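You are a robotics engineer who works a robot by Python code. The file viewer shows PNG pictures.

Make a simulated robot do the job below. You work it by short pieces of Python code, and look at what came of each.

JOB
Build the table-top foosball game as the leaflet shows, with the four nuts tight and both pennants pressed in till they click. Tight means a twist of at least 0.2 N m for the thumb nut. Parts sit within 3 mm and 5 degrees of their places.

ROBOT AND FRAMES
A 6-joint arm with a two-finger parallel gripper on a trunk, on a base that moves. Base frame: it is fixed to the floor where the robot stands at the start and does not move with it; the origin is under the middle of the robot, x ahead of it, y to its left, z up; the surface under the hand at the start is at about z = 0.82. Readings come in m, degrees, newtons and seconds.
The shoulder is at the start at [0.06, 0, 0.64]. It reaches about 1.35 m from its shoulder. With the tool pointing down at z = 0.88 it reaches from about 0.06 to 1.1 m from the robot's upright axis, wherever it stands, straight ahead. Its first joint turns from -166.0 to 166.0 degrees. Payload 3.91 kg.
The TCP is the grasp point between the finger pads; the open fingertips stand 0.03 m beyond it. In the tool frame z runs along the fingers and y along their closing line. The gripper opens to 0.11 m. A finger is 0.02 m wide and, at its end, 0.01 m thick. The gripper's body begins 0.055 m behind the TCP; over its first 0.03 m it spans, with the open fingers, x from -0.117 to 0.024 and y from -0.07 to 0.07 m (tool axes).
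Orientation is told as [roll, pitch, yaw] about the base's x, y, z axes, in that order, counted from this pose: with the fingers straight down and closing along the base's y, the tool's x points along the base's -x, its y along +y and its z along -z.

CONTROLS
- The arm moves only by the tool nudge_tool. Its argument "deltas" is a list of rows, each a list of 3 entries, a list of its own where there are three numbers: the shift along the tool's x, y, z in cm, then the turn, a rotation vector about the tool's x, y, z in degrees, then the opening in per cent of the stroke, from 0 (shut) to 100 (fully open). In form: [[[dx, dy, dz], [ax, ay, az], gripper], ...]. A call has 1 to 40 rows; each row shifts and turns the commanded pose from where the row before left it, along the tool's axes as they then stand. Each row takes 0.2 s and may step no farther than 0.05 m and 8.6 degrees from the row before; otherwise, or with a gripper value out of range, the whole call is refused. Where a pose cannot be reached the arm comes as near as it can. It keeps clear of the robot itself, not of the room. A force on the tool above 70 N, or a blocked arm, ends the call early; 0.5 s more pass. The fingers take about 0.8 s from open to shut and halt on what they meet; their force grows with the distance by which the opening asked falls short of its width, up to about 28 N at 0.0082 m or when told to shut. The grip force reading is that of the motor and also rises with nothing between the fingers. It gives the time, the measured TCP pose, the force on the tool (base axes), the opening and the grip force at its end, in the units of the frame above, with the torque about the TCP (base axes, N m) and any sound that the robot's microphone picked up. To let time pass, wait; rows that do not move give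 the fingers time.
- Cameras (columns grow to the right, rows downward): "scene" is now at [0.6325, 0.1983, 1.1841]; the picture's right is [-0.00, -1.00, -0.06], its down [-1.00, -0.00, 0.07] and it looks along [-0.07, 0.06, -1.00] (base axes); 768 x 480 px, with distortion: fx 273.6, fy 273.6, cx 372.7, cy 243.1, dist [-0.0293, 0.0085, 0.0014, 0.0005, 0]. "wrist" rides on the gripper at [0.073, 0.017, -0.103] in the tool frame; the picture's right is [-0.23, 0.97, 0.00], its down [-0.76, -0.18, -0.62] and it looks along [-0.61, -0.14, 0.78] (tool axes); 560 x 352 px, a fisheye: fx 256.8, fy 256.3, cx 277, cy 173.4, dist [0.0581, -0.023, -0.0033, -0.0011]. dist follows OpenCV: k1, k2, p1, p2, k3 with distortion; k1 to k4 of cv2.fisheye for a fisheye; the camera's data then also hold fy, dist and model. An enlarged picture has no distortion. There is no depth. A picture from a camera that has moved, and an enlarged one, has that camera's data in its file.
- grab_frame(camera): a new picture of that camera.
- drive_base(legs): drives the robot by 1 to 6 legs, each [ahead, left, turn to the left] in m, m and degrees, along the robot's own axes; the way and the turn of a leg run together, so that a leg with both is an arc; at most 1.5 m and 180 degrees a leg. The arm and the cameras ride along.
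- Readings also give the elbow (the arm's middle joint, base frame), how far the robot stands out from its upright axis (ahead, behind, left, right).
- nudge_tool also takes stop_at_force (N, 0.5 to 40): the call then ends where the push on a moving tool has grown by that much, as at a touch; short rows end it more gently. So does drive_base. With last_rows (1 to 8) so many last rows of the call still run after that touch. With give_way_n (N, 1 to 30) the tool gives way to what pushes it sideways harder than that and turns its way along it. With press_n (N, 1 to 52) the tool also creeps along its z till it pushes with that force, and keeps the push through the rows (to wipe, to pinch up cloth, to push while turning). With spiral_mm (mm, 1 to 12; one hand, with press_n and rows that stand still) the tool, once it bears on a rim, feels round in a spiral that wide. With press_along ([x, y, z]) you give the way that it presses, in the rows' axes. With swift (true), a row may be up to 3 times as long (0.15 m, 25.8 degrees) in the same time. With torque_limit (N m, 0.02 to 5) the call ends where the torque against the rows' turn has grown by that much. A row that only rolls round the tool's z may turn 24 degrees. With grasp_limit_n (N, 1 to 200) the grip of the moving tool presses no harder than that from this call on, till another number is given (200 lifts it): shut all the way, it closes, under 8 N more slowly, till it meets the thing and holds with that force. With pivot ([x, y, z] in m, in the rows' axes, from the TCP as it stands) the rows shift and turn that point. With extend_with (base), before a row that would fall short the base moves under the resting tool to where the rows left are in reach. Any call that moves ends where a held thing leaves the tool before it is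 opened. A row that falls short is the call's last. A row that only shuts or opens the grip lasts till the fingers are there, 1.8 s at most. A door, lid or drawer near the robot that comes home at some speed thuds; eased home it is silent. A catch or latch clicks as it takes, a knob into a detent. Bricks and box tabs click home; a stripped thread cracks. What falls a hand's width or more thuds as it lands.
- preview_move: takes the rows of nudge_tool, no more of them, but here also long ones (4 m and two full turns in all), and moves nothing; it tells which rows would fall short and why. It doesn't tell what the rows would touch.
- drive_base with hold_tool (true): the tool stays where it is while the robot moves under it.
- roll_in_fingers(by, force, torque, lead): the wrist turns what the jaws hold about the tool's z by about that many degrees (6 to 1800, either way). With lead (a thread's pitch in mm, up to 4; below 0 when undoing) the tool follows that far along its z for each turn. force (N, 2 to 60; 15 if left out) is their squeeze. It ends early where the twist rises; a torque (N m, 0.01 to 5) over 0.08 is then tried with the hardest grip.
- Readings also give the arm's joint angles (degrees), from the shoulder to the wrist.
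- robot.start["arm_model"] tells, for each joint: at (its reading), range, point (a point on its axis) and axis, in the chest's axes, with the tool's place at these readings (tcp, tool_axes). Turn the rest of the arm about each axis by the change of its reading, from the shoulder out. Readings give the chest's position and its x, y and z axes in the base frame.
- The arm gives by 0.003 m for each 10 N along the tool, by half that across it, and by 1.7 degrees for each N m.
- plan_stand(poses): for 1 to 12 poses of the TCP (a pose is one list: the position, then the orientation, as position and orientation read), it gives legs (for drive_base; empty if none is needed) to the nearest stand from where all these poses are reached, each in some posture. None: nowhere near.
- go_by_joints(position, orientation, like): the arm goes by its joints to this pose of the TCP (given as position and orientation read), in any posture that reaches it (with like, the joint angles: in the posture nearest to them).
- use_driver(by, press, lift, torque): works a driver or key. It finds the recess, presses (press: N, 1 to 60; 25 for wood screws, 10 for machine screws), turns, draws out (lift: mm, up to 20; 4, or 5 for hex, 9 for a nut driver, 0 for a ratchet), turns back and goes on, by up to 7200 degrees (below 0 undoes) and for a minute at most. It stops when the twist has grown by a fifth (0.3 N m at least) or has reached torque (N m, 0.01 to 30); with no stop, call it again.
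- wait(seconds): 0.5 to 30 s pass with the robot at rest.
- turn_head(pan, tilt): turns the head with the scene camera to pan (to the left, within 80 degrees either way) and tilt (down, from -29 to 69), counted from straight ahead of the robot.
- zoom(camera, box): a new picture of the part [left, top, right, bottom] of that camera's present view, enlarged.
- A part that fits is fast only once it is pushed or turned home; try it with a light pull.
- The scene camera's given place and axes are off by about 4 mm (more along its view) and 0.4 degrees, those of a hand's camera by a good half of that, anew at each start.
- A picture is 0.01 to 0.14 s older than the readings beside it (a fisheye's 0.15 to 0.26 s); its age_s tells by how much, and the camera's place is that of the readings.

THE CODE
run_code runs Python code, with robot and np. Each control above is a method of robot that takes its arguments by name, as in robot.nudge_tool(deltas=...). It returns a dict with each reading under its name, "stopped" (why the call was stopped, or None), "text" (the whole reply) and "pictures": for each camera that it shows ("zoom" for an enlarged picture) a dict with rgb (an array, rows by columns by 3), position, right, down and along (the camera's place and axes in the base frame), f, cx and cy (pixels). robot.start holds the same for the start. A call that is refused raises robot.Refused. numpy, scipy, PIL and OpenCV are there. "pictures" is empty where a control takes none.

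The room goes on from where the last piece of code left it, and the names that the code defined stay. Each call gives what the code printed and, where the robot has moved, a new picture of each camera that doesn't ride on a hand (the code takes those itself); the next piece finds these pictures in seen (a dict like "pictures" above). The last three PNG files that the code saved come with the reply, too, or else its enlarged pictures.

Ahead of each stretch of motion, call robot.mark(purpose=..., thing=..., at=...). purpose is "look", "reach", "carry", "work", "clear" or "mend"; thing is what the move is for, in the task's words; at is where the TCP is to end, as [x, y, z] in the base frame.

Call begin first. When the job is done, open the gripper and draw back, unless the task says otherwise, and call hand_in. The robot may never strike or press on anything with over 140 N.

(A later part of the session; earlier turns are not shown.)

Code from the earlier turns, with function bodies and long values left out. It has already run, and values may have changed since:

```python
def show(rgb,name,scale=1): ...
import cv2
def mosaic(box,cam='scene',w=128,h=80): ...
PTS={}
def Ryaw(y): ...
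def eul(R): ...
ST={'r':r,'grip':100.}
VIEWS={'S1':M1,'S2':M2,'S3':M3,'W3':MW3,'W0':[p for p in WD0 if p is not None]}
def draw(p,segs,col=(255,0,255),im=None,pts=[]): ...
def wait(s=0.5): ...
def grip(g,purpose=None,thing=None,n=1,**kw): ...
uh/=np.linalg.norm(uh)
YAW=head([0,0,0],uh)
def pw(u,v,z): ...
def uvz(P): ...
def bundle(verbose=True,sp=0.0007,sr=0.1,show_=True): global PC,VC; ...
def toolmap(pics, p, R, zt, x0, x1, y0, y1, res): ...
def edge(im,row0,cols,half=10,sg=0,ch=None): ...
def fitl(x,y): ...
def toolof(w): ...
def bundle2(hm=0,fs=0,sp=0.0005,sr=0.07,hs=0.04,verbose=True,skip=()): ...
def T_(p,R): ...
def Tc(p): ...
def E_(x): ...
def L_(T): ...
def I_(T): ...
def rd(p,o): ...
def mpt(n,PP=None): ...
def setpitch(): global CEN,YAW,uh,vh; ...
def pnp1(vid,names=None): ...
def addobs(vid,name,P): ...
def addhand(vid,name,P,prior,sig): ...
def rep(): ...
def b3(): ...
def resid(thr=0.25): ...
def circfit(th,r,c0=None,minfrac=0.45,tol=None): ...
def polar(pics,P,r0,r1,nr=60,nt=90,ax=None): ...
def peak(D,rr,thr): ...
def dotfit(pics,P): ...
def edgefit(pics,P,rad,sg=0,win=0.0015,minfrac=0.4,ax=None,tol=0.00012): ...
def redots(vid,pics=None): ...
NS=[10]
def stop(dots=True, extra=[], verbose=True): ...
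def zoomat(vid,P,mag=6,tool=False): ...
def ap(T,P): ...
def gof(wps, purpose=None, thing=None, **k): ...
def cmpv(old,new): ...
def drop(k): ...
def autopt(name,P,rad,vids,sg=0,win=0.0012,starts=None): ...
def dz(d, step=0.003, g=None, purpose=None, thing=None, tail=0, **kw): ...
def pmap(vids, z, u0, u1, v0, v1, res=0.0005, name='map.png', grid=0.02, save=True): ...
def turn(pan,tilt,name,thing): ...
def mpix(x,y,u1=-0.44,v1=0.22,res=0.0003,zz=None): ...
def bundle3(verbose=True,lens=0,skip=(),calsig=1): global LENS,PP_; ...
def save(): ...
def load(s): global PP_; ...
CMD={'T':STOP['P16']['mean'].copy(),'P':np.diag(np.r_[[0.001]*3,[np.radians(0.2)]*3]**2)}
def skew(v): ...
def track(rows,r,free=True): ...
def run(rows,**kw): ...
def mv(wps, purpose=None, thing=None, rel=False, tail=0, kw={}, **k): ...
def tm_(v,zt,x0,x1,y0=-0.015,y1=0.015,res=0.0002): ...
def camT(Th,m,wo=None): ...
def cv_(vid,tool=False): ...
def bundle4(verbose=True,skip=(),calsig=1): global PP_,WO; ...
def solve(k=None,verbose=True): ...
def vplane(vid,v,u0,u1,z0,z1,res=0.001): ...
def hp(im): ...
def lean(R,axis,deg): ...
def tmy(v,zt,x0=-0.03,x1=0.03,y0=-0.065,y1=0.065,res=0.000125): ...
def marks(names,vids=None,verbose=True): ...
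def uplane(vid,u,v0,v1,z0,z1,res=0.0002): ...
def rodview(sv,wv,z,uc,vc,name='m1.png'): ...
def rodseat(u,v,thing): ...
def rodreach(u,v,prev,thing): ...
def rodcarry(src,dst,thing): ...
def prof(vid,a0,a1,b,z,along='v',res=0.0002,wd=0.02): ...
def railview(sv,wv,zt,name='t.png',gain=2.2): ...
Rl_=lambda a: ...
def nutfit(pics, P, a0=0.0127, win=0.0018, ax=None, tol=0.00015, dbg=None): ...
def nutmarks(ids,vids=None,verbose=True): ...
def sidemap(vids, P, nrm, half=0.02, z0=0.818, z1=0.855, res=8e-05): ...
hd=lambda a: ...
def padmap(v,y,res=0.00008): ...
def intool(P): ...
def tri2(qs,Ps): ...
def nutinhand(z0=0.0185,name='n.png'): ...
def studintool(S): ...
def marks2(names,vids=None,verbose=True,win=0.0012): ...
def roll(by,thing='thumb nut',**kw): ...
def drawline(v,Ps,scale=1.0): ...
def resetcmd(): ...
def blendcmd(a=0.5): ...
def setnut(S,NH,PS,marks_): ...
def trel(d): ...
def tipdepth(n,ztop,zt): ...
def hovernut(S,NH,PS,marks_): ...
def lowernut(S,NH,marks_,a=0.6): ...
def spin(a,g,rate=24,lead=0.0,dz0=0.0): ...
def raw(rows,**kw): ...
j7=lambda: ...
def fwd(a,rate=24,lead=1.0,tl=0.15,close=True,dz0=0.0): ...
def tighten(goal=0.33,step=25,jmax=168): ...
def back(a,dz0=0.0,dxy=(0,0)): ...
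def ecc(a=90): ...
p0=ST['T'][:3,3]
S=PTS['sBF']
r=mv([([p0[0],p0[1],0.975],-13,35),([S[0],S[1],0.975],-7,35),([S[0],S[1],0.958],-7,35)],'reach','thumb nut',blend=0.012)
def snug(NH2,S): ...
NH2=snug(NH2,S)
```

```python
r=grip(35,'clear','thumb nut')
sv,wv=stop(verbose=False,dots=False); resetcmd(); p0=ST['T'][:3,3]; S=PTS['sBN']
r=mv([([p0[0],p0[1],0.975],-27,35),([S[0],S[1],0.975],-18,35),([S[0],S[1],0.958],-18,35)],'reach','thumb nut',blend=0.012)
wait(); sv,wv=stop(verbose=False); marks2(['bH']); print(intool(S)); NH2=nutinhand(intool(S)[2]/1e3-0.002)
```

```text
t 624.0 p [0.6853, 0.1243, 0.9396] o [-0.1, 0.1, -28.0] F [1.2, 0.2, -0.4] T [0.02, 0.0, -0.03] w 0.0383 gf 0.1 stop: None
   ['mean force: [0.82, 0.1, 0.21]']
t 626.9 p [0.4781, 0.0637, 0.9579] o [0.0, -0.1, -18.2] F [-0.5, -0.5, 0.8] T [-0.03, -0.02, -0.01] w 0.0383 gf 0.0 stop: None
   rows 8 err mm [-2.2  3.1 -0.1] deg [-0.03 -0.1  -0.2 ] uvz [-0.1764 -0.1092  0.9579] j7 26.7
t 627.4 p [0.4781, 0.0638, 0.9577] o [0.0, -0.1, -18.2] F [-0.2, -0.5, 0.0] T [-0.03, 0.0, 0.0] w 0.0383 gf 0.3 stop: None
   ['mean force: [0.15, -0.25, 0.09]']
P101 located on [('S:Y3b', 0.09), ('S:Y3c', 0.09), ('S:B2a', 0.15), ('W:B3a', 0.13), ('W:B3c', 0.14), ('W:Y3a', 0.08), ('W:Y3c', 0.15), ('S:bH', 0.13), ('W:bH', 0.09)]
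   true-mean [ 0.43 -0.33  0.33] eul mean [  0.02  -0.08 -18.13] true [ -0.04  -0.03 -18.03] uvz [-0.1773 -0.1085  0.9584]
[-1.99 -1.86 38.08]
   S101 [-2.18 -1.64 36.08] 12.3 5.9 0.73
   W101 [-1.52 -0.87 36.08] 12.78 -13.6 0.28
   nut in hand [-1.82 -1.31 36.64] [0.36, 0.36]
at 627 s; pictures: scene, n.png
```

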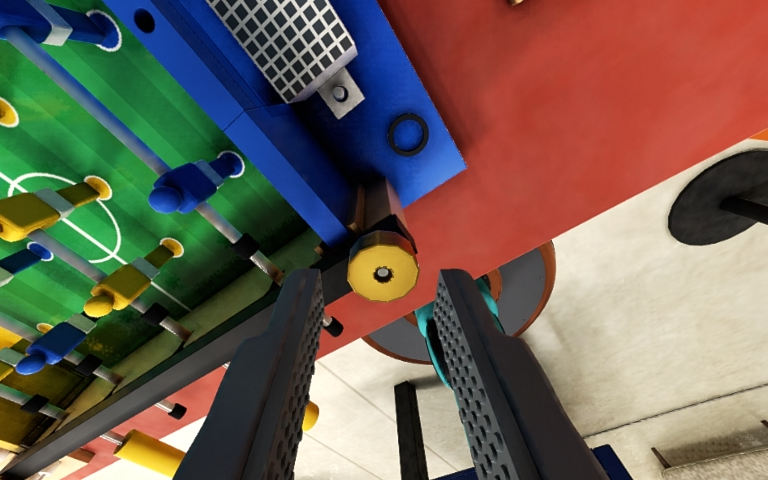

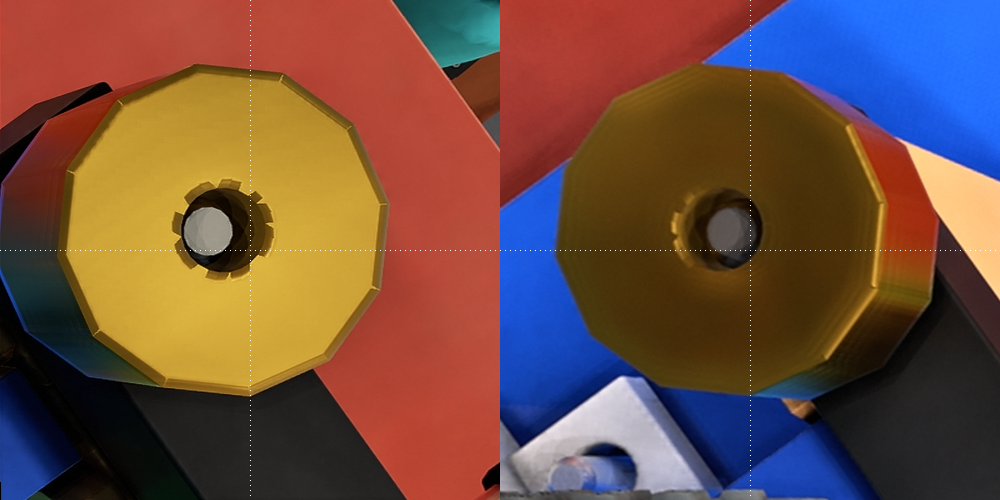

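```python
VIEWS[sv]+=mosaic([370,95,450,175])
NH2=np.array([-0.00205,-0.0017,0.0362])
robot.mark(purpose='reach',thing='thumb nut',at=[round(float(S[0]),4),round(float(S[1]),4),0.9402])
d=(NH2-[0,0,0.0178])*100
raw([[(d*x).tolist(),[0,0,0],33.0] for x in (0.4,0.4,0.2)]+[[[0,0,0],[0,0,0],33.0]])
robot.mark(purpose='work',thing='thumb nut',at=ST['r']['position'])
raw([[[0,0,0],[0,0,0],0.0]])
for i in range(6):
    r=raw([[[0,0,0],[0,0,2.0],0.0]]*3,torque_limit=0.62)
    if r['stopped'] or r['torque'][2]>=0.36: break
print(r['text'][-100:]); stop(verbose=False,dots=False); NH2=nutinhand(0.0177)
```

```text
t 628.3 p [0.4825, 0.0592, 0.9399] o [0.0, 0.0, -18.2] F [-0.5, -0.3, 0.6] T [-0.02, 0.0, -0.02] w 0.0363 j7 26.3 
t 628.9 p [0.4824, 0.059, 0.9398] o [0.0, 0.0, -18.2] F [-0.3, 1.2, -1.2] T [0.14, -0.09, 0.0] w 0.0257 j7 26.3 
t 630.0 p [0.4828, 0.0588, 0.9397] o [-0.1, 0.1, -23.6] F [-0.2, -0.4, 1.4] T [-0.01, 0.07, 0.2] w 0.0259 j7 31.7 
t 631.0 p [0.482, 0.0589, 0.9407] o [-0.1, 0.2, -29.9] F [-0.1, -3.1, 3.6] T [0.02, -0.04, 0.15] w 0.0258 j7 37.8 
t 631.9 p [0.4818, 0.0588, 0.9403] o [0.1, 0.2, -35.7] F [-0.3, -2.9, 4.8] T [-0.05, -0.04, 0.02] w 0.0253 j7 43.6 
t 632.9 p [0.4821, 0.0591, 0.9394] o [-0.2, 0.3, -41.8] F [-0.9, -2.7, 2.7] T [-0.02, 0.03, -0.01] w 0.0247 j7 49.7 
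t 633.9 p [0.482, 0.0589, 0.9392] o [-0.2, 0.0, -47.1] F [-4.3, -6.7, 2.2] T [-0.11, 0.07, 0.31] w 0.0243 j7 55.3 
t 635.0 p [0.4816, 0.0589, 0.9392] o [-0.1, -0.1, -53.3] F [-0.6, -5.2, 0.1] T [-0.09, -0.04, 0.46] w 0.0244 j7 61.4 
[[1.0, -0.0001, -0.0016], [0.0001, 1.0, 0.0004], [0.0016, -0.0004, 1.0]]
head pan, tilt: [0.0, 30.1]
   S102 [ 2.88 -0.1  17.7 ] 12.85 5.6 0.58
   W102 [ 1.87 -0.28 17.7 ] 13.09 6.0 0.56
   nut in hand [ 2.24 -0.13 17.07] [0.06, 0.06]
at 635 s; pictures: scene, n.png
```

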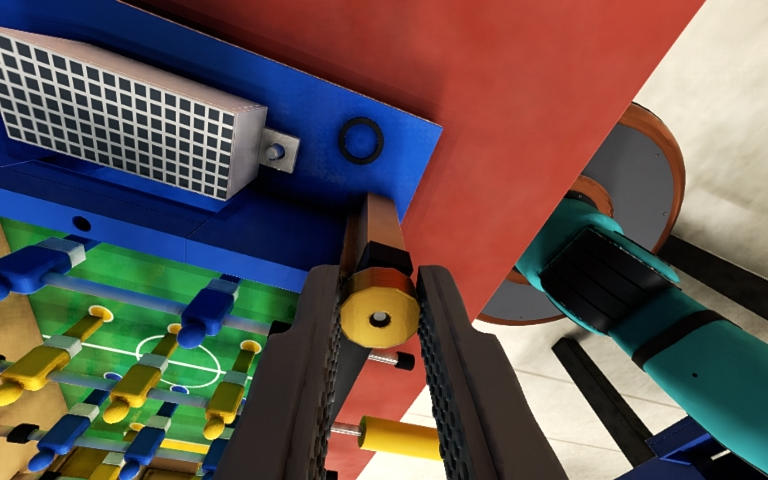

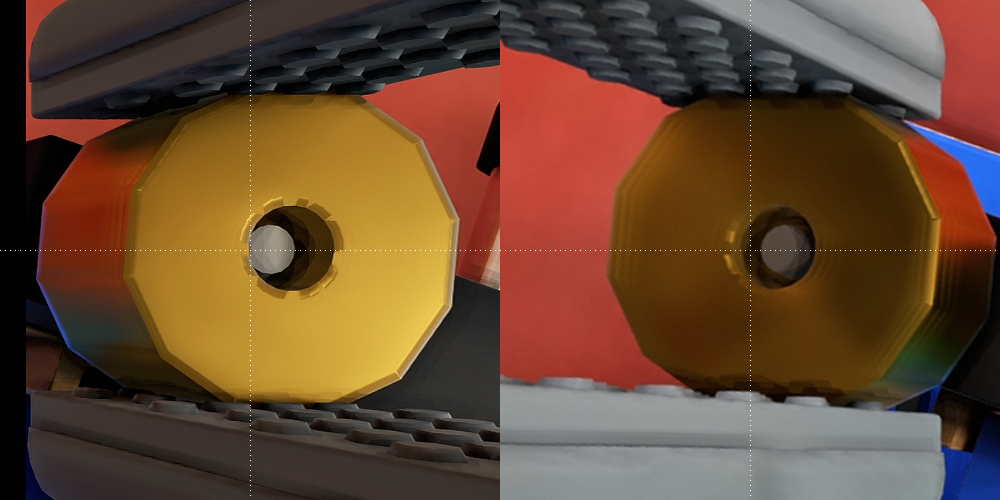

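```python
def ballfit(pics,P,R=0.0105,win=0.003):
    c=pics[0]['position']
    for it in range(2):
        d=P-c;L=np.linalg.norm(d);d/=L;ex=np.cross(d,[0.3,0.9,0.1]);ex/=np.linalg.norm(ex);ey=np.cross(d,ex)
        f=edgefit(pics,P,R/np.sqrt(1-(R/L)**2),0,win if it==0 else 0.001,0.35,ax=(ex,ey),tol=0.00015)
        if f is None: return None
        P=f[0]
    return P,f[1]/np.sqrt(1+(f[1]/L)**2),f[2]
BALL={}
for nm,P0 in(('ballA',pw(0.4365,-0.103,0.843)),('ballB',pw(0.3865,-0.103,0.843))):
    qs=[];Ps=[]
    for v in('S9','S13','S58','W58','S66','W66','S67','W7','S5'):
        try: f=ballfit(cv_(v),P0.copy())
        except Exception as e: f=None
        if f and f[2]>0.5: print(nm,v,uvz(f[0]),round(f[1]*1e3,2),round(f[2],2)); qs.append(cv_(v)[0]);Ps.append(f[0])
    X,e=tri2(qs,Ps); BALL[nm]=X; print(nm,uvz(X),e)
for nm,P0 in(('ringY',pw(0.215,0.088,0.841)),('ringB',pw(-0.215,-0.088,0.841))):
    for v in(('S92','W92','S91','W91','S55','S56','S49') if nm=='ringY' else ('S101','S64','W61','S65','S102')):
        f=edgefit(cv_(v),P0,0.0113,0,0.001,0.3)
        if f: print(nm,v,uvz(f[0]),round(f[1]*1e3,2),round(f[2],2))
ims=[sidemap(['S13'],pw(u,-0.161,0),-uh,0.024,0.826,0.882,0.0001) for u in(0.436,0.386)]
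ims+=[sidemap(['S66'],pw(u,-0.161,0),uh,0.024,0.826,0.882,0.0001) for u in(0.386,)]
show(np.hstack(ims),'a.png')
```

```text
ballA S9 [ 0.4385 -0.1027  0.8458] 10.78 0.94
ballA S13 [ 0.4383 -0.1035  0.8458] 10.79 0.96
ballA S58 [ 0.4385 -0.1032  0.8403] 11.23 0.73
ballA S67 [ 0.4405 -0.104   0.8399] 11.38 1.0
ballA [ 0.4426 -0.1033  0.8431] [0.1, 0.13, 0.24, 0.21]
ballB S9 [ 0.3869 -0.1031  0.8435] 10.91 0.96
ballB S13 [ 0.3869 -0.1033  0.8435] 10.91 0.92
ballB S58 [ 0.3866 -0.1031  0.8428] 10.96 0.9
ballB W7 [ 0.3873 -0.1031  0.8431] 10.97 0.94
ballB [ 0.3873 -0.1032  0.8431] [0.05, 0.16, 0.05, 0.07]
ringY S92 [0.2154 0.0884 0.841 ] 11.95 0.49
ringY W92 [0.2151 0.088  0.841 ] 11.46 0.91
ringY S91 [0.2154 0.0886 0.841 ] 11.8 0.53
ringY W91 [0.215 0.088 0.841] 11.46 0.8
ringY S55 [0.215  0.0881 0.841 ] 11.85 0.4
ringY S56 [0.2152 0.0884 0.841 ] 12.11 0.42
ringY S49 [0.2153 0.0879 0.841 ] 11.39 0.48
ringB S101 [-0.2149 -0.0881  0.841 ] 11.35 0.88
ringB S64 [-0.215  -0.0878  0.841 ] 11.55 0.76
ringB W61 [-0.2154 -0.0875  0.841 ] 11.38 0.41
ringB S65 [-0.2149 -0.0882  0.841 ] 11.83 0.46
ringB S102 [-0.2147 -0.0872  0.841 ] 11.55 0.67
at 635 s; pictures: a.png
```

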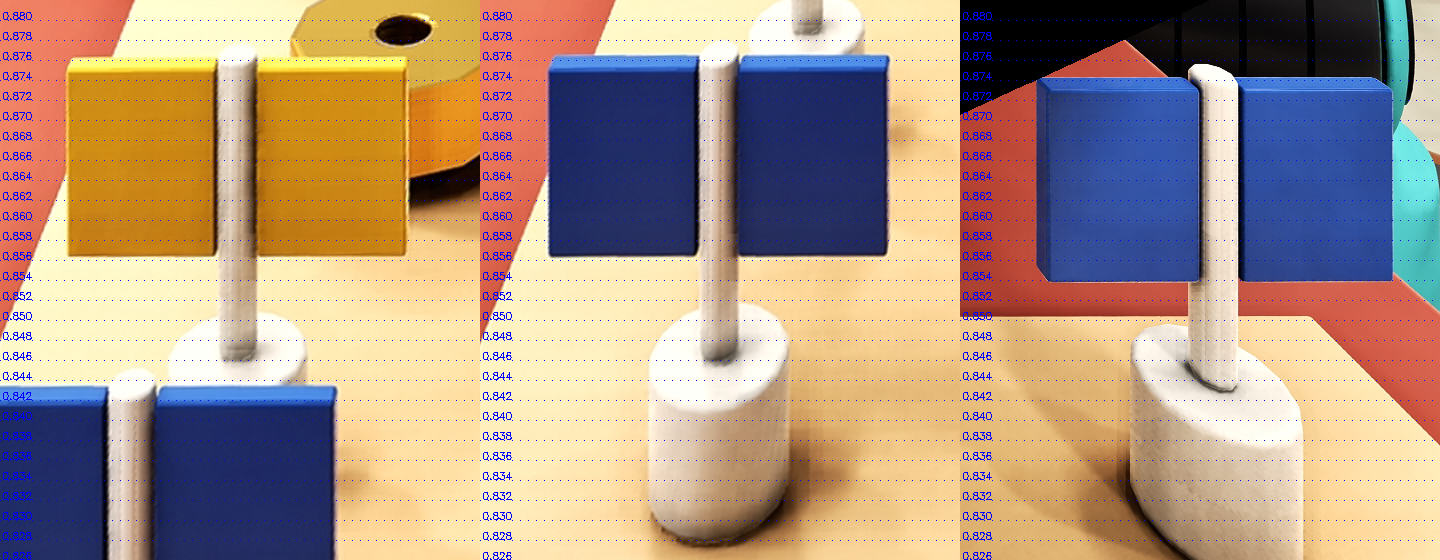

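```python
r=grip(35,'clear','thumb nut')
sv,wv=stop(verbose=False,dots=False); resetcmd(); p0=ST['T'][:3,3]; P=BALL['ballB']; PS=-7.0
r=mv([([p0[0],p0[1],0.978],-52,35),(pw(0.32,-0.105,0.978),PS-4,30),([P[0],P[1],0.935],PS,29),([P[0],P[1],0.895],PS,29)],'reach','ball',blend=0.018)
wait(); sv,wv=stop(dots=False)
def ballinhand(P,name='n.png',win=0.003):
    qs=[];Ps=[];ims=[]
    for v in(ST['s'],ST['w']):
        zoomat(v,P,mag=5 if v[0]=='S' else 6,tool=True);c=cv_(v,True)[-1:];f=ballfit(c,P.copy(),0.011,win)
        if f: print('  ',v,np.round(f[0]*1e3,2),round(f[1]*1e3,2),round(f[2],2));qs.append(c[0]);Ps.append(f[0])
        ims.append(cv2.resize(c[0]['rgb'],(int(480*c[0]['rgb'].shape[1]/c[0]['rgb'].shape[0]),480)))
    show(np.hstack(ims),name)
    if len(qs)==2: X,e=tri2(qs,Ps);print('   ball in hand',np.round(X*1e3,2),e);return X
print(intool(P)); BH=ballinhand(intool(P)/1e3)
```

```text
t 636.5 p [0.4813, 0.0589, 0.9382] o [-0.1, -0.2, -53.3] F [-0.2, 0.2, 0.6] T [0.02, -0.01, 0.01] w 0.0383 gf 0.0 stop: None
   ['mean force: [0.85, -0.65, 0.2]']
t 640.7 p [0.3184, 0.6062, 0.8968] o [0.0, 0.2, -7.7] F [0.0, -0.1, -0.4] T [0.01, -0.03, 0.03] w 0.0323 gf 0.2 stop: None
   rows 17 err mm [6.6 3.8 1.8] deg [ 0.03  0.2  -0.7 ] uvz [ 0.389  -0.0958  0.8968] j7 74.7
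t 641.2 p [0.3193, 0.6068, 0.8988] o [0.1, 0.2, -7.7] F [0.6, 0.3, 0.0] T [0.0, -0.02, -0.02] w 0.0323 gf 0.0 stop: None
   ['mean force: [-0.19, -0.19, 0.01]']
[ 6.62 -5.76 55.02]
   S104 [ 6.96 -5.56 54.8 ] 10.88 0.98
   W104 [ 6.21 -5.74 54.85] 10.92 1.0
   ball in hand [ 6.51 -5.57 54.15] [0.07, 0.07]
at 641 s; pictures: scene, n.png
```

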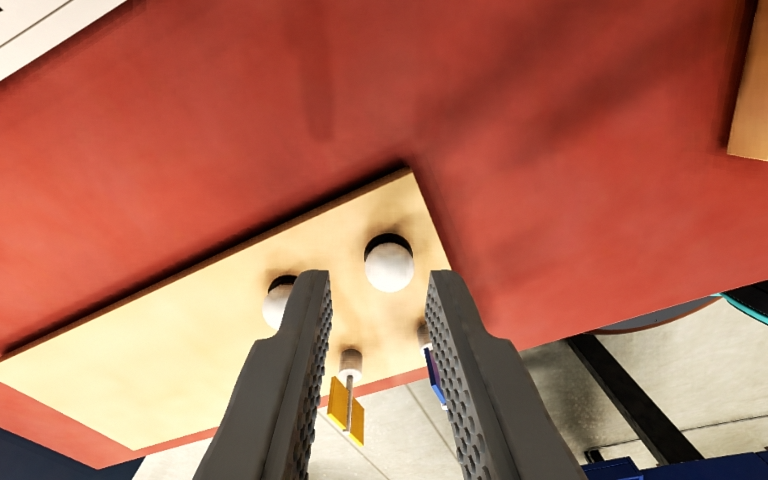

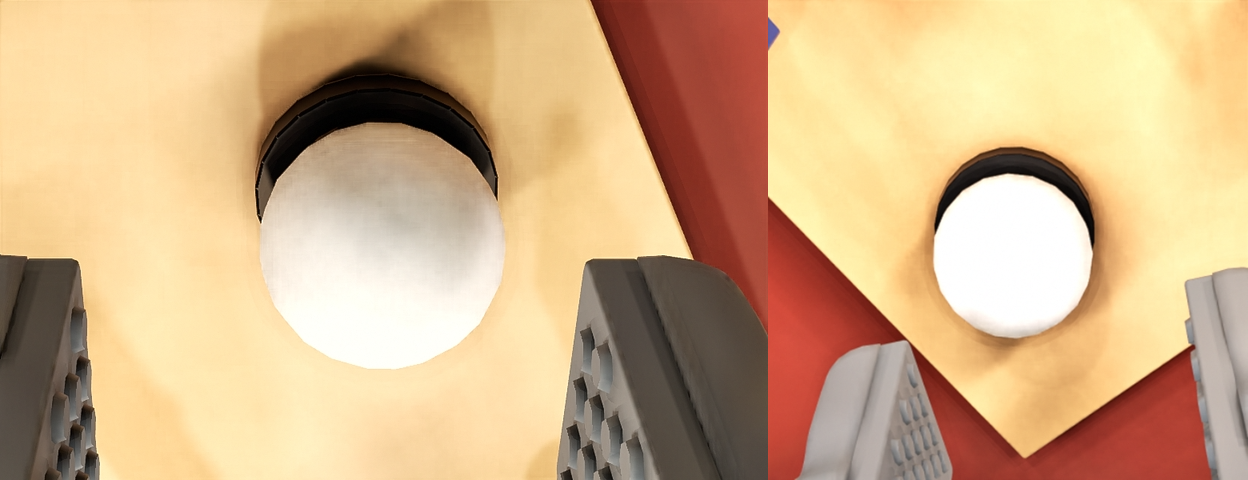

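```python
print(uvz(CMD['T'][:3,3]),eul(CMD['T'][:3,:3]),uvz(ST['T'][:3,3]))
Pw=ap(ST['T'],BH); blendcmd(0.7); ZB=0.0243
r=mv([(Pw+[0,0,0.043],PS,29),(Pw+[0,0,ZB],PS,29)],'reach','ball',v=0.013,vend=0.006,blend=0.004)
wait(); sv,wv=stop(dots=False); BH=ballinhand(intool(Pw)/1e3)
```

```text
[ 0.3882 -0.097   0.8964] [ 0.07223067  0.08686073 -7.47012303] [ 0.3895 -0.0946  0.8981]
t 642.6 p [0.3126, 0.6014, 0.8694] o [0.1, 0.1, -7.3] F [0.2, -0.3, -0.3] T [0.0, -0.01, 0.01] w 0.0323 gf 0.1 stop: None
   rows 4 err mm [ 0.6 -1.1  1.1] deg [ 0.11  0.09 -0.3 ] uvz [ 0.3862 -0.1028  0.8694] j7 74.4
t 643.1 p [0.3121, 0.6015, 0.8695] o [0.1, 0.1, -7.3] F [0.0, 1.1, -0.5] T [-0.02, -0.01, 0.01] w 0.0323 gf 0.0 stop: None
   ['mean force: [-0.19, -0.47, 0.18]']
   S105 [ 0.89 -0.05 25.69] 10.78 0.99
   W105 [ 1.58 -0.1  25.98] 10.87 1.0
   ball in hand [ 1.41 -0.1  26.27] [0.03, 0.03]
at 643 s; pictures: scene, n.png
```

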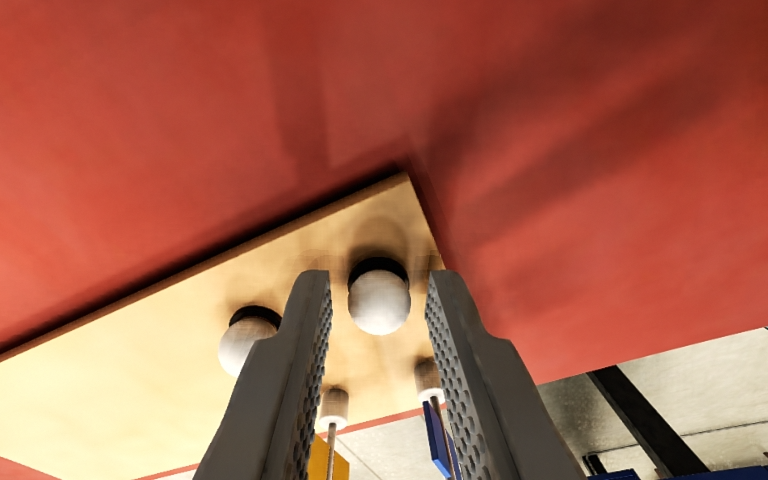

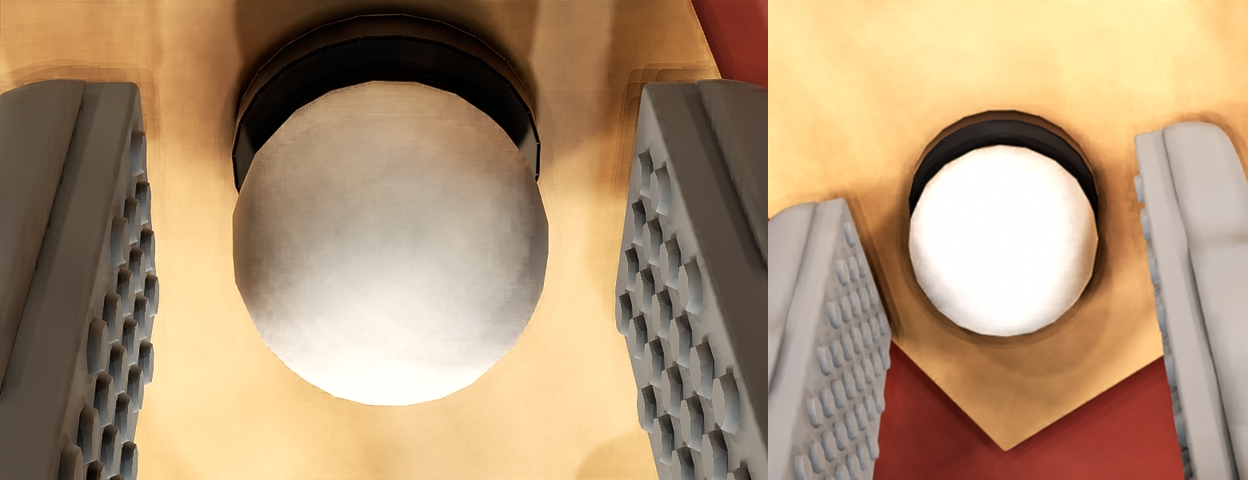

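```python
robot.mark(purpose='reach',thing='ball',at=(Pw+[0,0,ZB]).round(4).tolist())
r=run([[[0.12,0,0.22],[0,0,0],26],[[0,0,0],[0,0,0],25],[[0,0,0],[0,0,0],0]],grasp_limit_n=12)
wait(); sv,wv=stop(dots=False); BH=ballinhand(np.array([0,0,0.024]))
RB=pw(-0.215,-0.088,0.8491); RY=pw(0.215,0.088,0.8491)
if BH is not None and 0.018<r['grip_width']<0.023 and BH[2]<0.0255:
    p0=ST['T'][:3,3]
    r=mv([([p0[0],p0[1],0.915],PS,0),(pw(0.32,-0.10,0.978),PS,0),([RB[0],RB[1],0.978],PS,0),([RB[0],RB[1],0.950],PS,0)],'carry','ball',blend=0.015)
    wait(); sv,wv=stop(verbose=False); marks2(['bH']); print(intool(RB)); BH=ballinhand(BH); show(VIEWS[wv][0]['rgb'],'b.png',2)
```

```text
t 644.5 p [0.3113, 0.6014, 0.867] o [0.3, 0.1, -7.2] F [0.1, 0.2, 0.6] T [-0.01, 0.02, -0.04] w 0.0209 gf 11.1 stop: None
   ['mean force: [0.21, 0.1, -0.18]']
t 645.0 p [0.3114, 0.6014, 0.8669] o [0.3, 0.2, -7.2] F [-0.1, 0.1, -0.1] T [0.01, 0.01, -0.02] w 0.0209 gf 10.4 stop: None
   ['mean force: [-0.06, -0.19, 0.06]']
   S106 [ 0.15 -0.13 23.85] 10.93 0.9
   W106 [-0.36 -0.2  23.77] 10.92 0.84
   ball in hand [-0.19 -0.14 23.47] [0.02, 0.02]
t 649.8 p [0.5092, 0.0332, 0.9499] o [0.1, -0.2, -7.3] F [-0.5, -0.4, 0.8] T [-0.01, 0.0, 0.01] w 0.0209 gf 10.7 stop: None
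   rows 18 err mm [-0.9 -0.2 -0.1] deg [ 0.07 -0.21 -0.3 ] uvz [-0.2149 -0.0889  0.9499] j7 11.3
t 650.3 p [0.5093, 0.0333, 0.9499] o [0.1, -0.2, -7.3] F [-0.2, 0.0, 0.0] T [-0.02, 0.02, 0.01] w 0.0209 gf 11.0 stop: None
   ['mean force: [-0.05, -0.08, -0.05]']
P107 located on [('S:Y3b', 0.08), ('W:B3a', 0.07), ('W:B3c', 0.11), ('W:Y3a', 0.02), ('W:Y3c', 0.06), ('W:B2a', 0.11), ('W:B2b', 0.23), ('S:bH', 0.17), ('W:bH', 0.08)]
   true-mean [ 0.13 -0.06  0.06] eul mean [ 0.13 -0.18 -7.22] true [ 0.08 -0.11 -7.08] uvz [-0.215  -0.0886  0.9495]
[ -0.32   0.12 100.43]
   S107 [-0.23 -0.08 23.51] 10.88 0.87
   W107 [-0.25 -0.2  23.43] 10.87 0.8
   ball in hand [-0.27 -0.14 23.47] [0.06, 0.06]
at 650 s; pictures: scene, n.png, b.png
```

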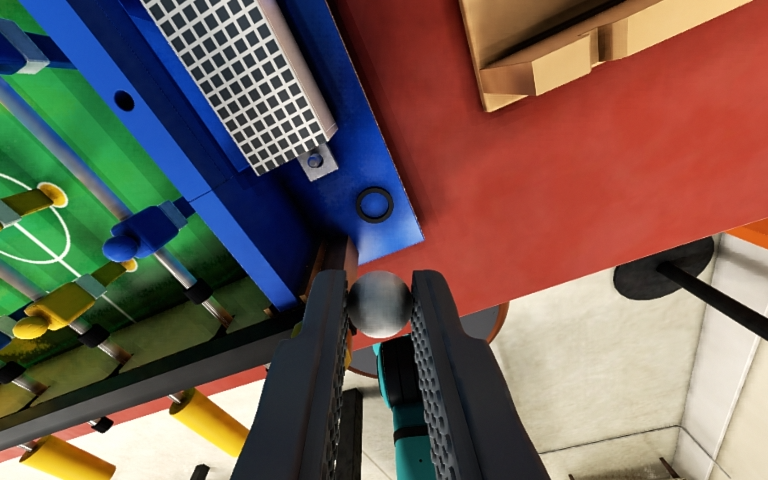

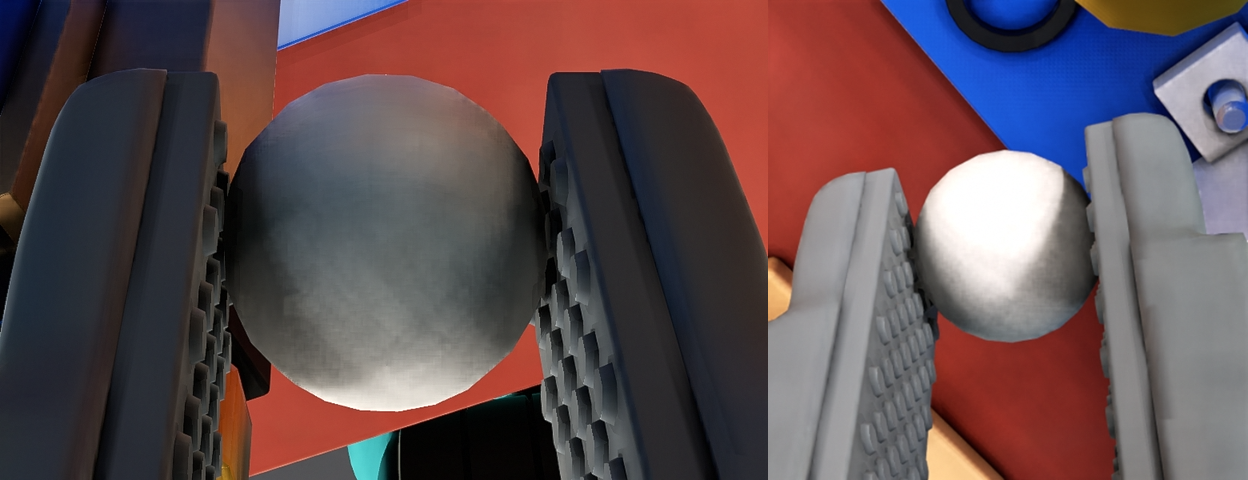

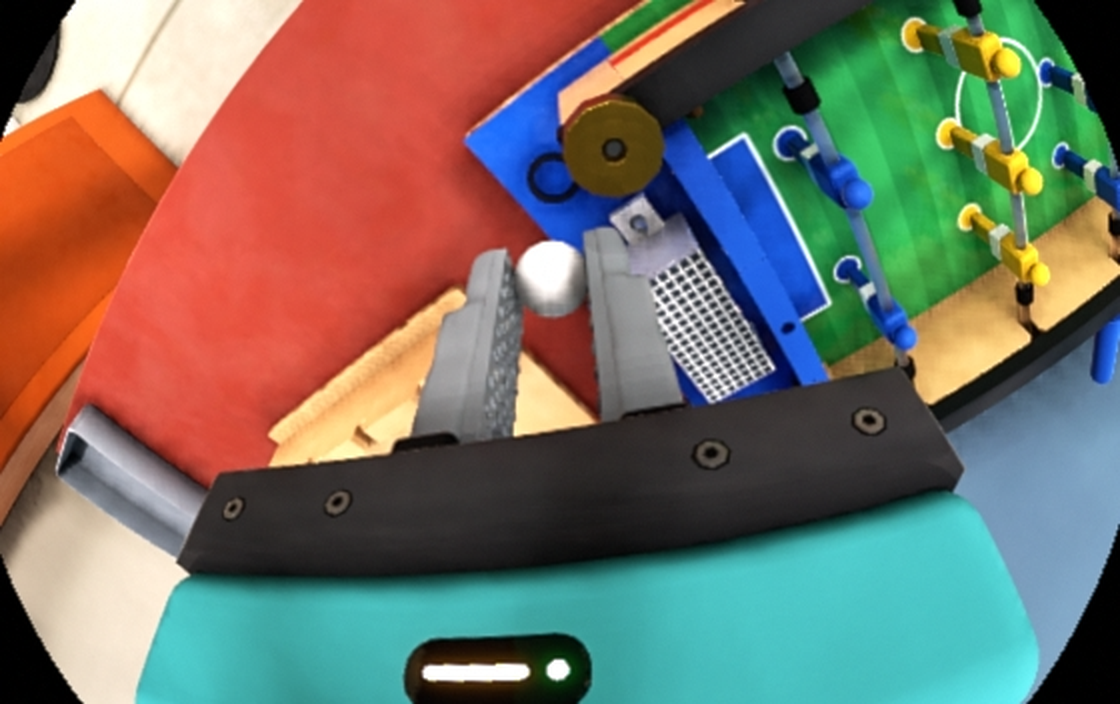

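```python
VIEWS[sv]+=mosaic([450,0,700,130])
ims=[]
for z in (0.87,0.885,0.90):
    ims.append(np.hstack([pmap([v],z,-0.36,-0.24,-0.11,0.0,0.0004,grid=0.02,save=False) for v in(sv,'S68','S61','S65')]))
show(np.vstack(ims),'a.png')
```

```text
at 650 s; pictures: a.png
```

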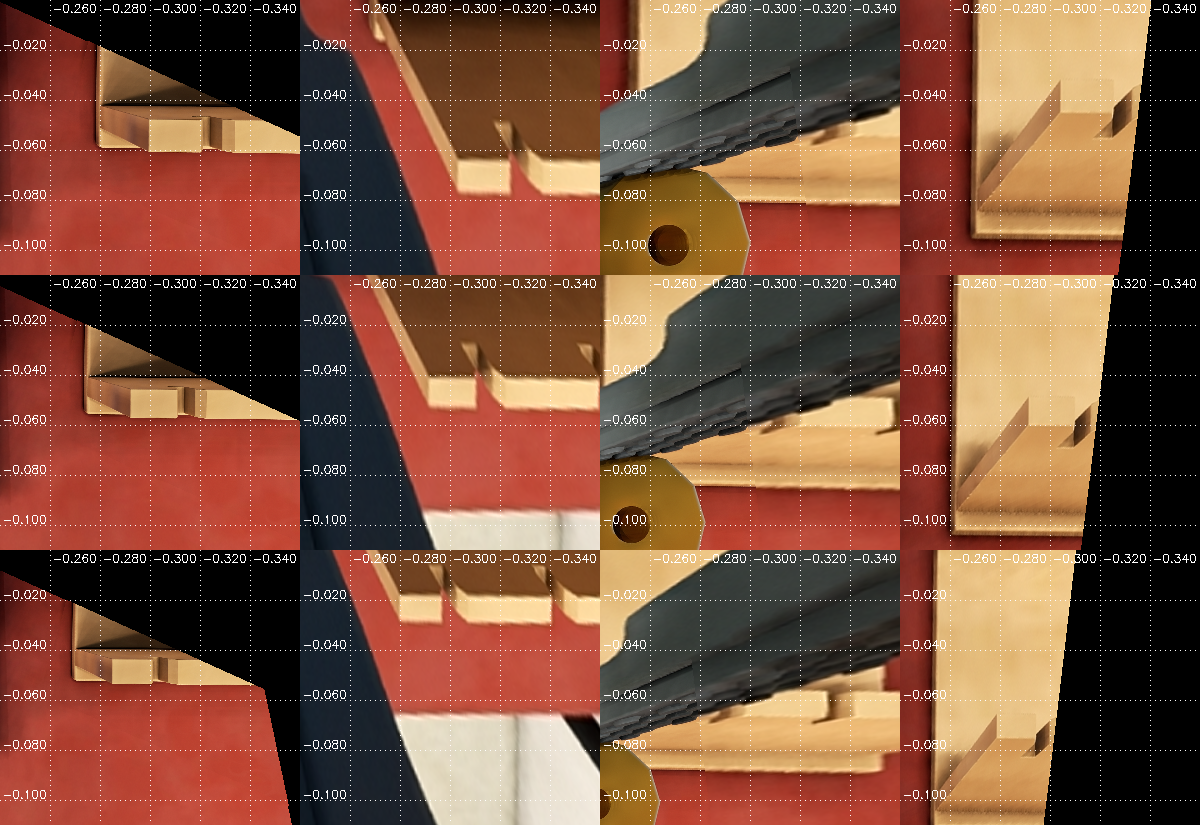

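```python
def setball(RB,BH,PS):
    blendcmd(0.5); off=Ryaw(PS)@np.array([BH[0],BH[1],0]); TG=RB-off+[0,0,BH[2]]
    r=mv([(TG+[0,0,0.012],PS,0)],'carry','ball',v=0.022,vend=0.008)
    wait(); sv,wv=stop(verbose=False,dots=False)
    Pr=RB-[0,0,0.008]; qs=[];Ps=[]
    for v in(sv,wv):
        zoomat(v,Pr); f=edgefit(cv_(v)[-1:],Pr,0.0114,0,0.0018,0.25)
        if f: print('  ring',v,np.round((f[0]-Pr)*1e3,2),round(f[1]*1e3,2),round(f[2],2))
    print(intool(RB),np.round(BH*1e3,2)); show(np.hstack([cv2.resize(VIEWS[sv][-1]['rgb'],(896,560)),VIEWS[wv][-1]['rgb']]),'a.png'); show(VIEWS[wv][0]['rgb'],'b.png',2)
    return TG
TG=setball(RB,BH,PS)
```

```text
t 651.7 p [0.5089, 0.0331, 0.8836] o [0.1, -0.1, -7.3] F [-0.4, -0.1, -0.5] T [-0.02, 0.0, 0.01] w 0.0209 gf 10.7 stop: None
   rows 5 err mm [-0.9 -0.5 -1. ] deg [ 0.09 -0.11 -0.3 ] uvz [-0.2149 -0.0892  0.8836] j7 11.4
t 652.2 p [0.5087, 0.0332, 0.8833] o [0.1, -0.2, -7.3] F [0.0, -0.3, -0.1] T [-0.02, 0.01, 0.0] w 0.0209 gf 11.0 stop: None
   ['mean force: [0.02, -0.26, 0.39]']
  ring S108 [-0.09 -0.28  0.  ] 11.34 0.54
  ring W108 [-1.34  0.18  0.  ] 11.23 0.41
[-0.8  -0.05 34.85] [-0.27 -0.14 23.47]
at 652 s; pictures: scene, a.png, b.png
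```

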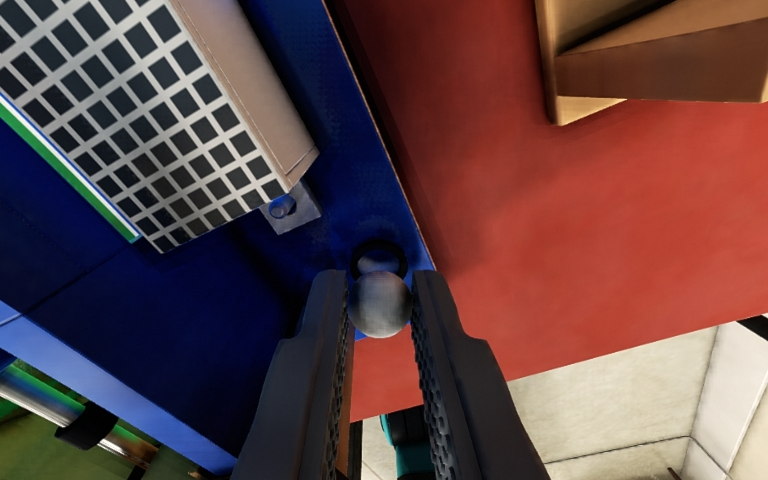

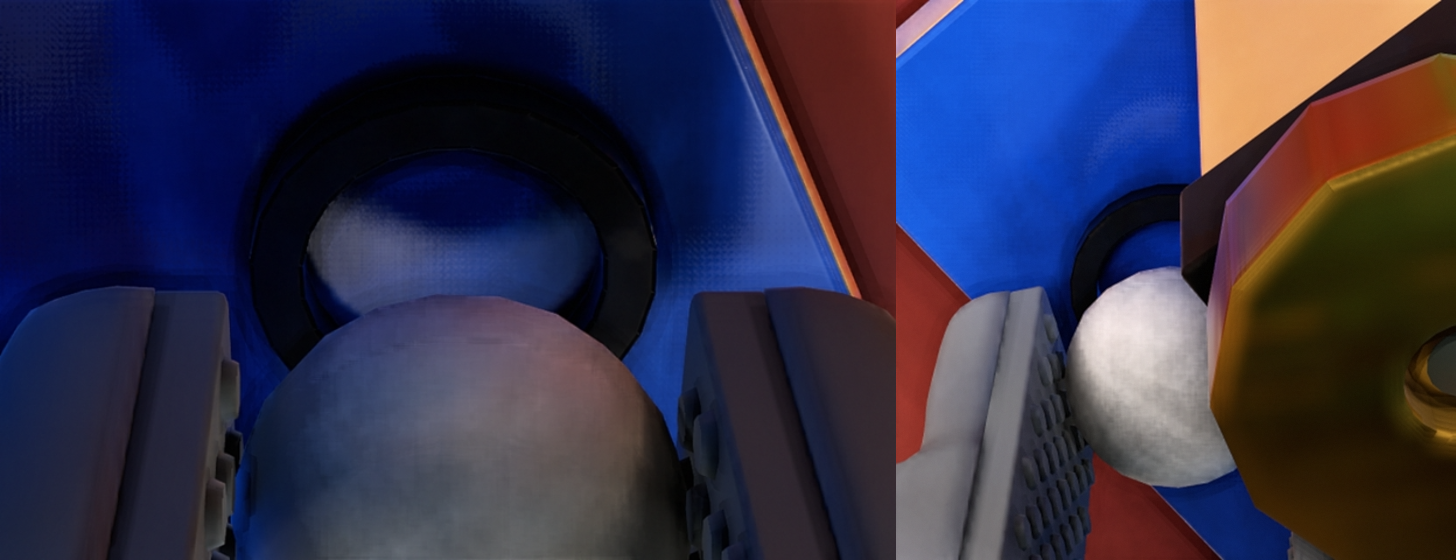

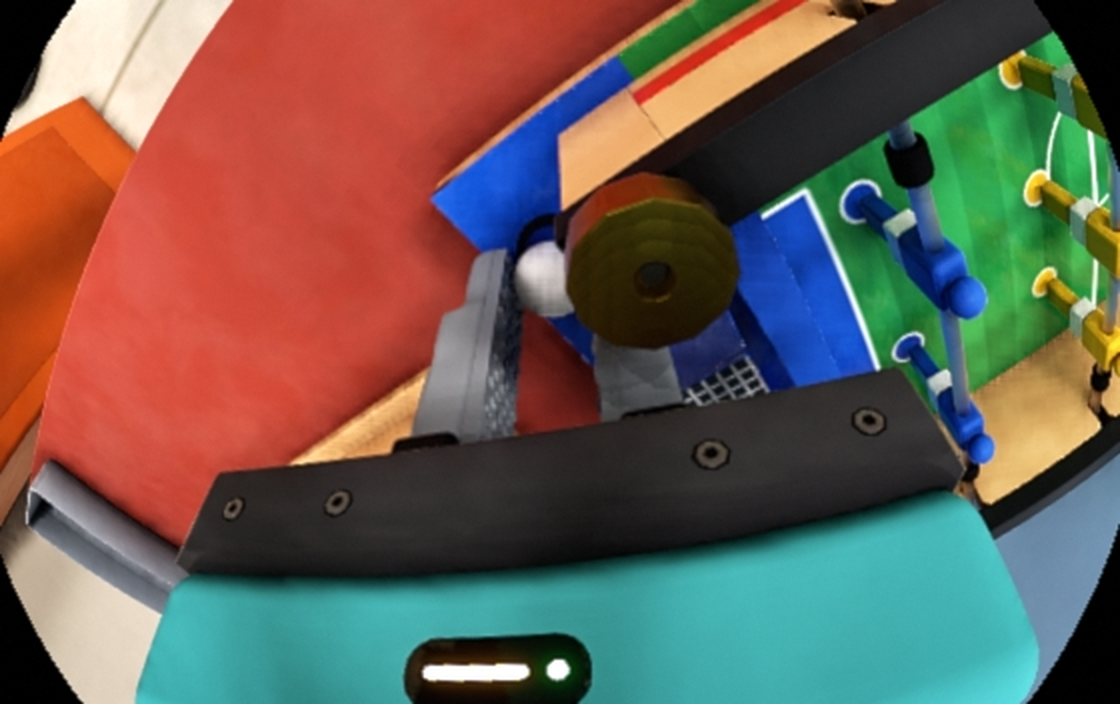

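```python
robot.mark(purpose='carry',thing='ball',at=TG.round(4).tolist())
r=run([[[0,0,d],[0,0,0],0] for d in (0.3,0.3,0.2,0.15,0.1,0.08,0.06,0.05)],stop_at_force=2.5)
wait(); sv,wv=stop(verbose=False,dots=False); BH2=ballinhand(BH); print('ball',uvz(ap(ST['T'],BH2 if BH2 is not None else BH)))
```

```text
t 654.3 p [0.5086, 0.0325, 0.8726] o [0.1, -0.2, -7.3] F [0.5, -0.5, 0.4] T [-0.02, -0.02, 0.01] w 0.0209 gf 11.1 stop: stopped in row 8: the force on the tool changed by as much as was asked; the commanded pose now lies on the row's line, as far along as the tool got
   ["stopped in row 8: the force on the tool changed by as much as was asked; the commanded pose now lies on the row's line, as far along as the tool got"]
t 654.8 p [0.5086, 0.0325, 0.8727] o [0.1, -0.2, -7.3] F [1.2, 0.0, 1.1] T [0.0, -0.03, -0.03] w 0.0209 gf 11.0 stop: None
   ['mean force: [0.83, 0.04, 0.46]']
   S109 [-0.27 -0.07 23.48] 10.88 0.86
   W109 [-0.28 -0.26 23.44] 10.85 0.68
   ball in hand [-0.28 -0.17 23.45] [0.1, 0.1]
ball [-0.2155 -0.0887  0.8493]
at 655 s; pictures: scene, n.png
```

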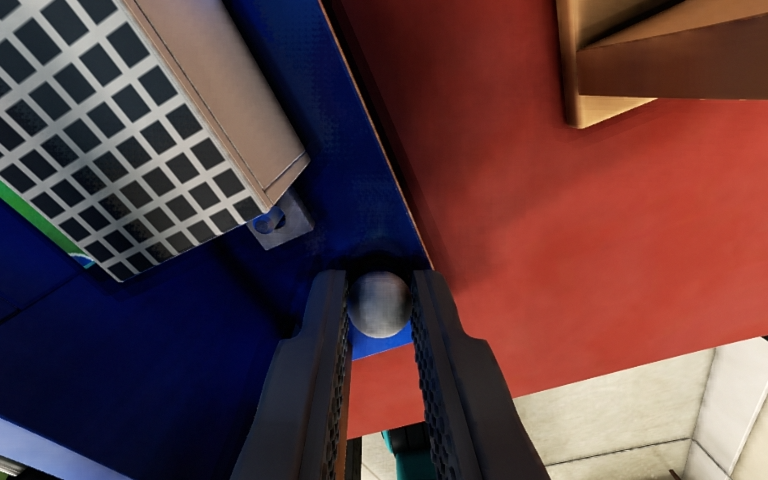

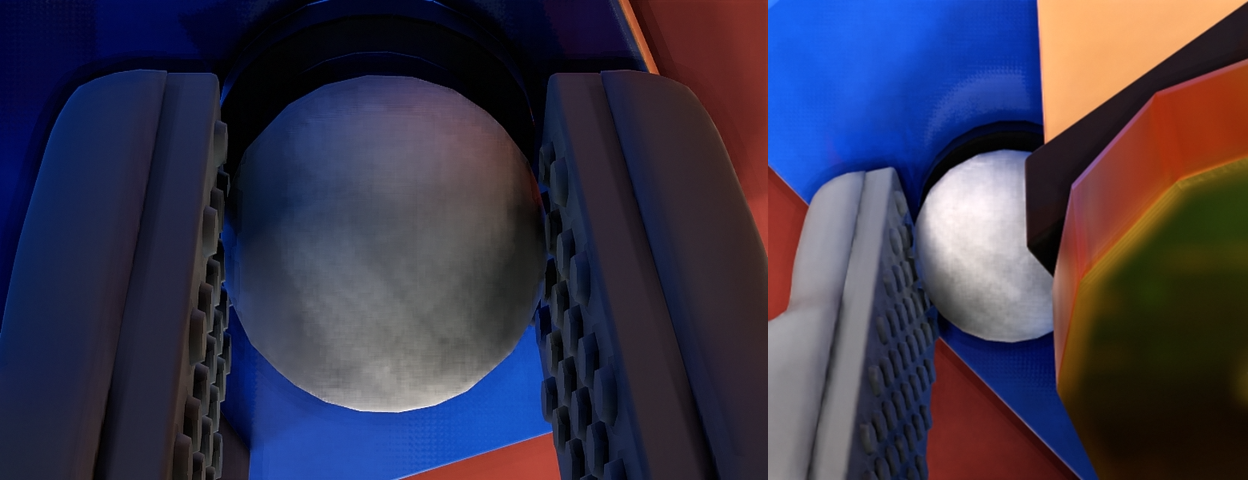

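```python
r=grip(27,'clear','ball')
sv,wv=stop(verbose=False,dots=False); BH2=ballinhand(BH,'a.png')
if BH2 is not None and np.linalg.norm(BH2-BH)<0.002:
    p0=CMD['T'][:3,3].copy(); PB=pw(0.3873,-0.161,0.846); PS=YAW-90
    r=mv([([p0[0],p0[1],0.975],-7,27),(pw(0.33,-0.15,0.975),PS-2,24),([PB[0],PB[1],0.945],PS,24),([PB[0],PB[1],0.914],PS,24)],'reach','blue pennant',blend=0.014,kw=dict(grasp_limit_n=200))
    wait(); sv,wv=stop(dots=False); print(intool(PB)); show(VIEWS[wv][0]['rgb'],'b.png',2)
```

```text
t 655.4 p [0.5084, 0.0328, 0.8726] o [0.1, -0.1, -7.3] F [1.1, -0.8, -0.2] T [0.03, 0.03, 0.01] w 0.0299 gf 0.0 stop: None
   ['mean force: [0.06, 0.22, 0.35]']
   S110 [-1.37 -0.14 24.47] 11.01 1.0
   W110 [-1.73 -0.03 22.64] 10.81 0.78
   ball in hand [-2.23 -0.12 23.48] [0.03, 0.03]
t 659.8 p [0.2581, 0.5837, 0.9142] o [0.1, -0.2, 17.7] F [-0.6, -0.8, -0.2] T [-0.04, -0.02, -0.01] w 0.0277 gf 0.0 stop: None
   rows 19 err mm [ 1.3 -1.   0.2] deg [ 0.16 -0.16 -0.07] uvz [ 0.3859 -0.1601  0.9142] j7 53.7
t 660.3 p [0.2583, 0.584, 0.9143] o [0.1, -0.1, 17.7] F [0.5, 0.0, 0.1] T [0.02, 0.02, -0.02] w 0.0277 gf 0.0 stop: None
   ['mean force: [0.25, -0.04, 0.15]']
[ 1.66  1.25 68.33]
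at 660 s; pictures: scene, a.png, b.png
```

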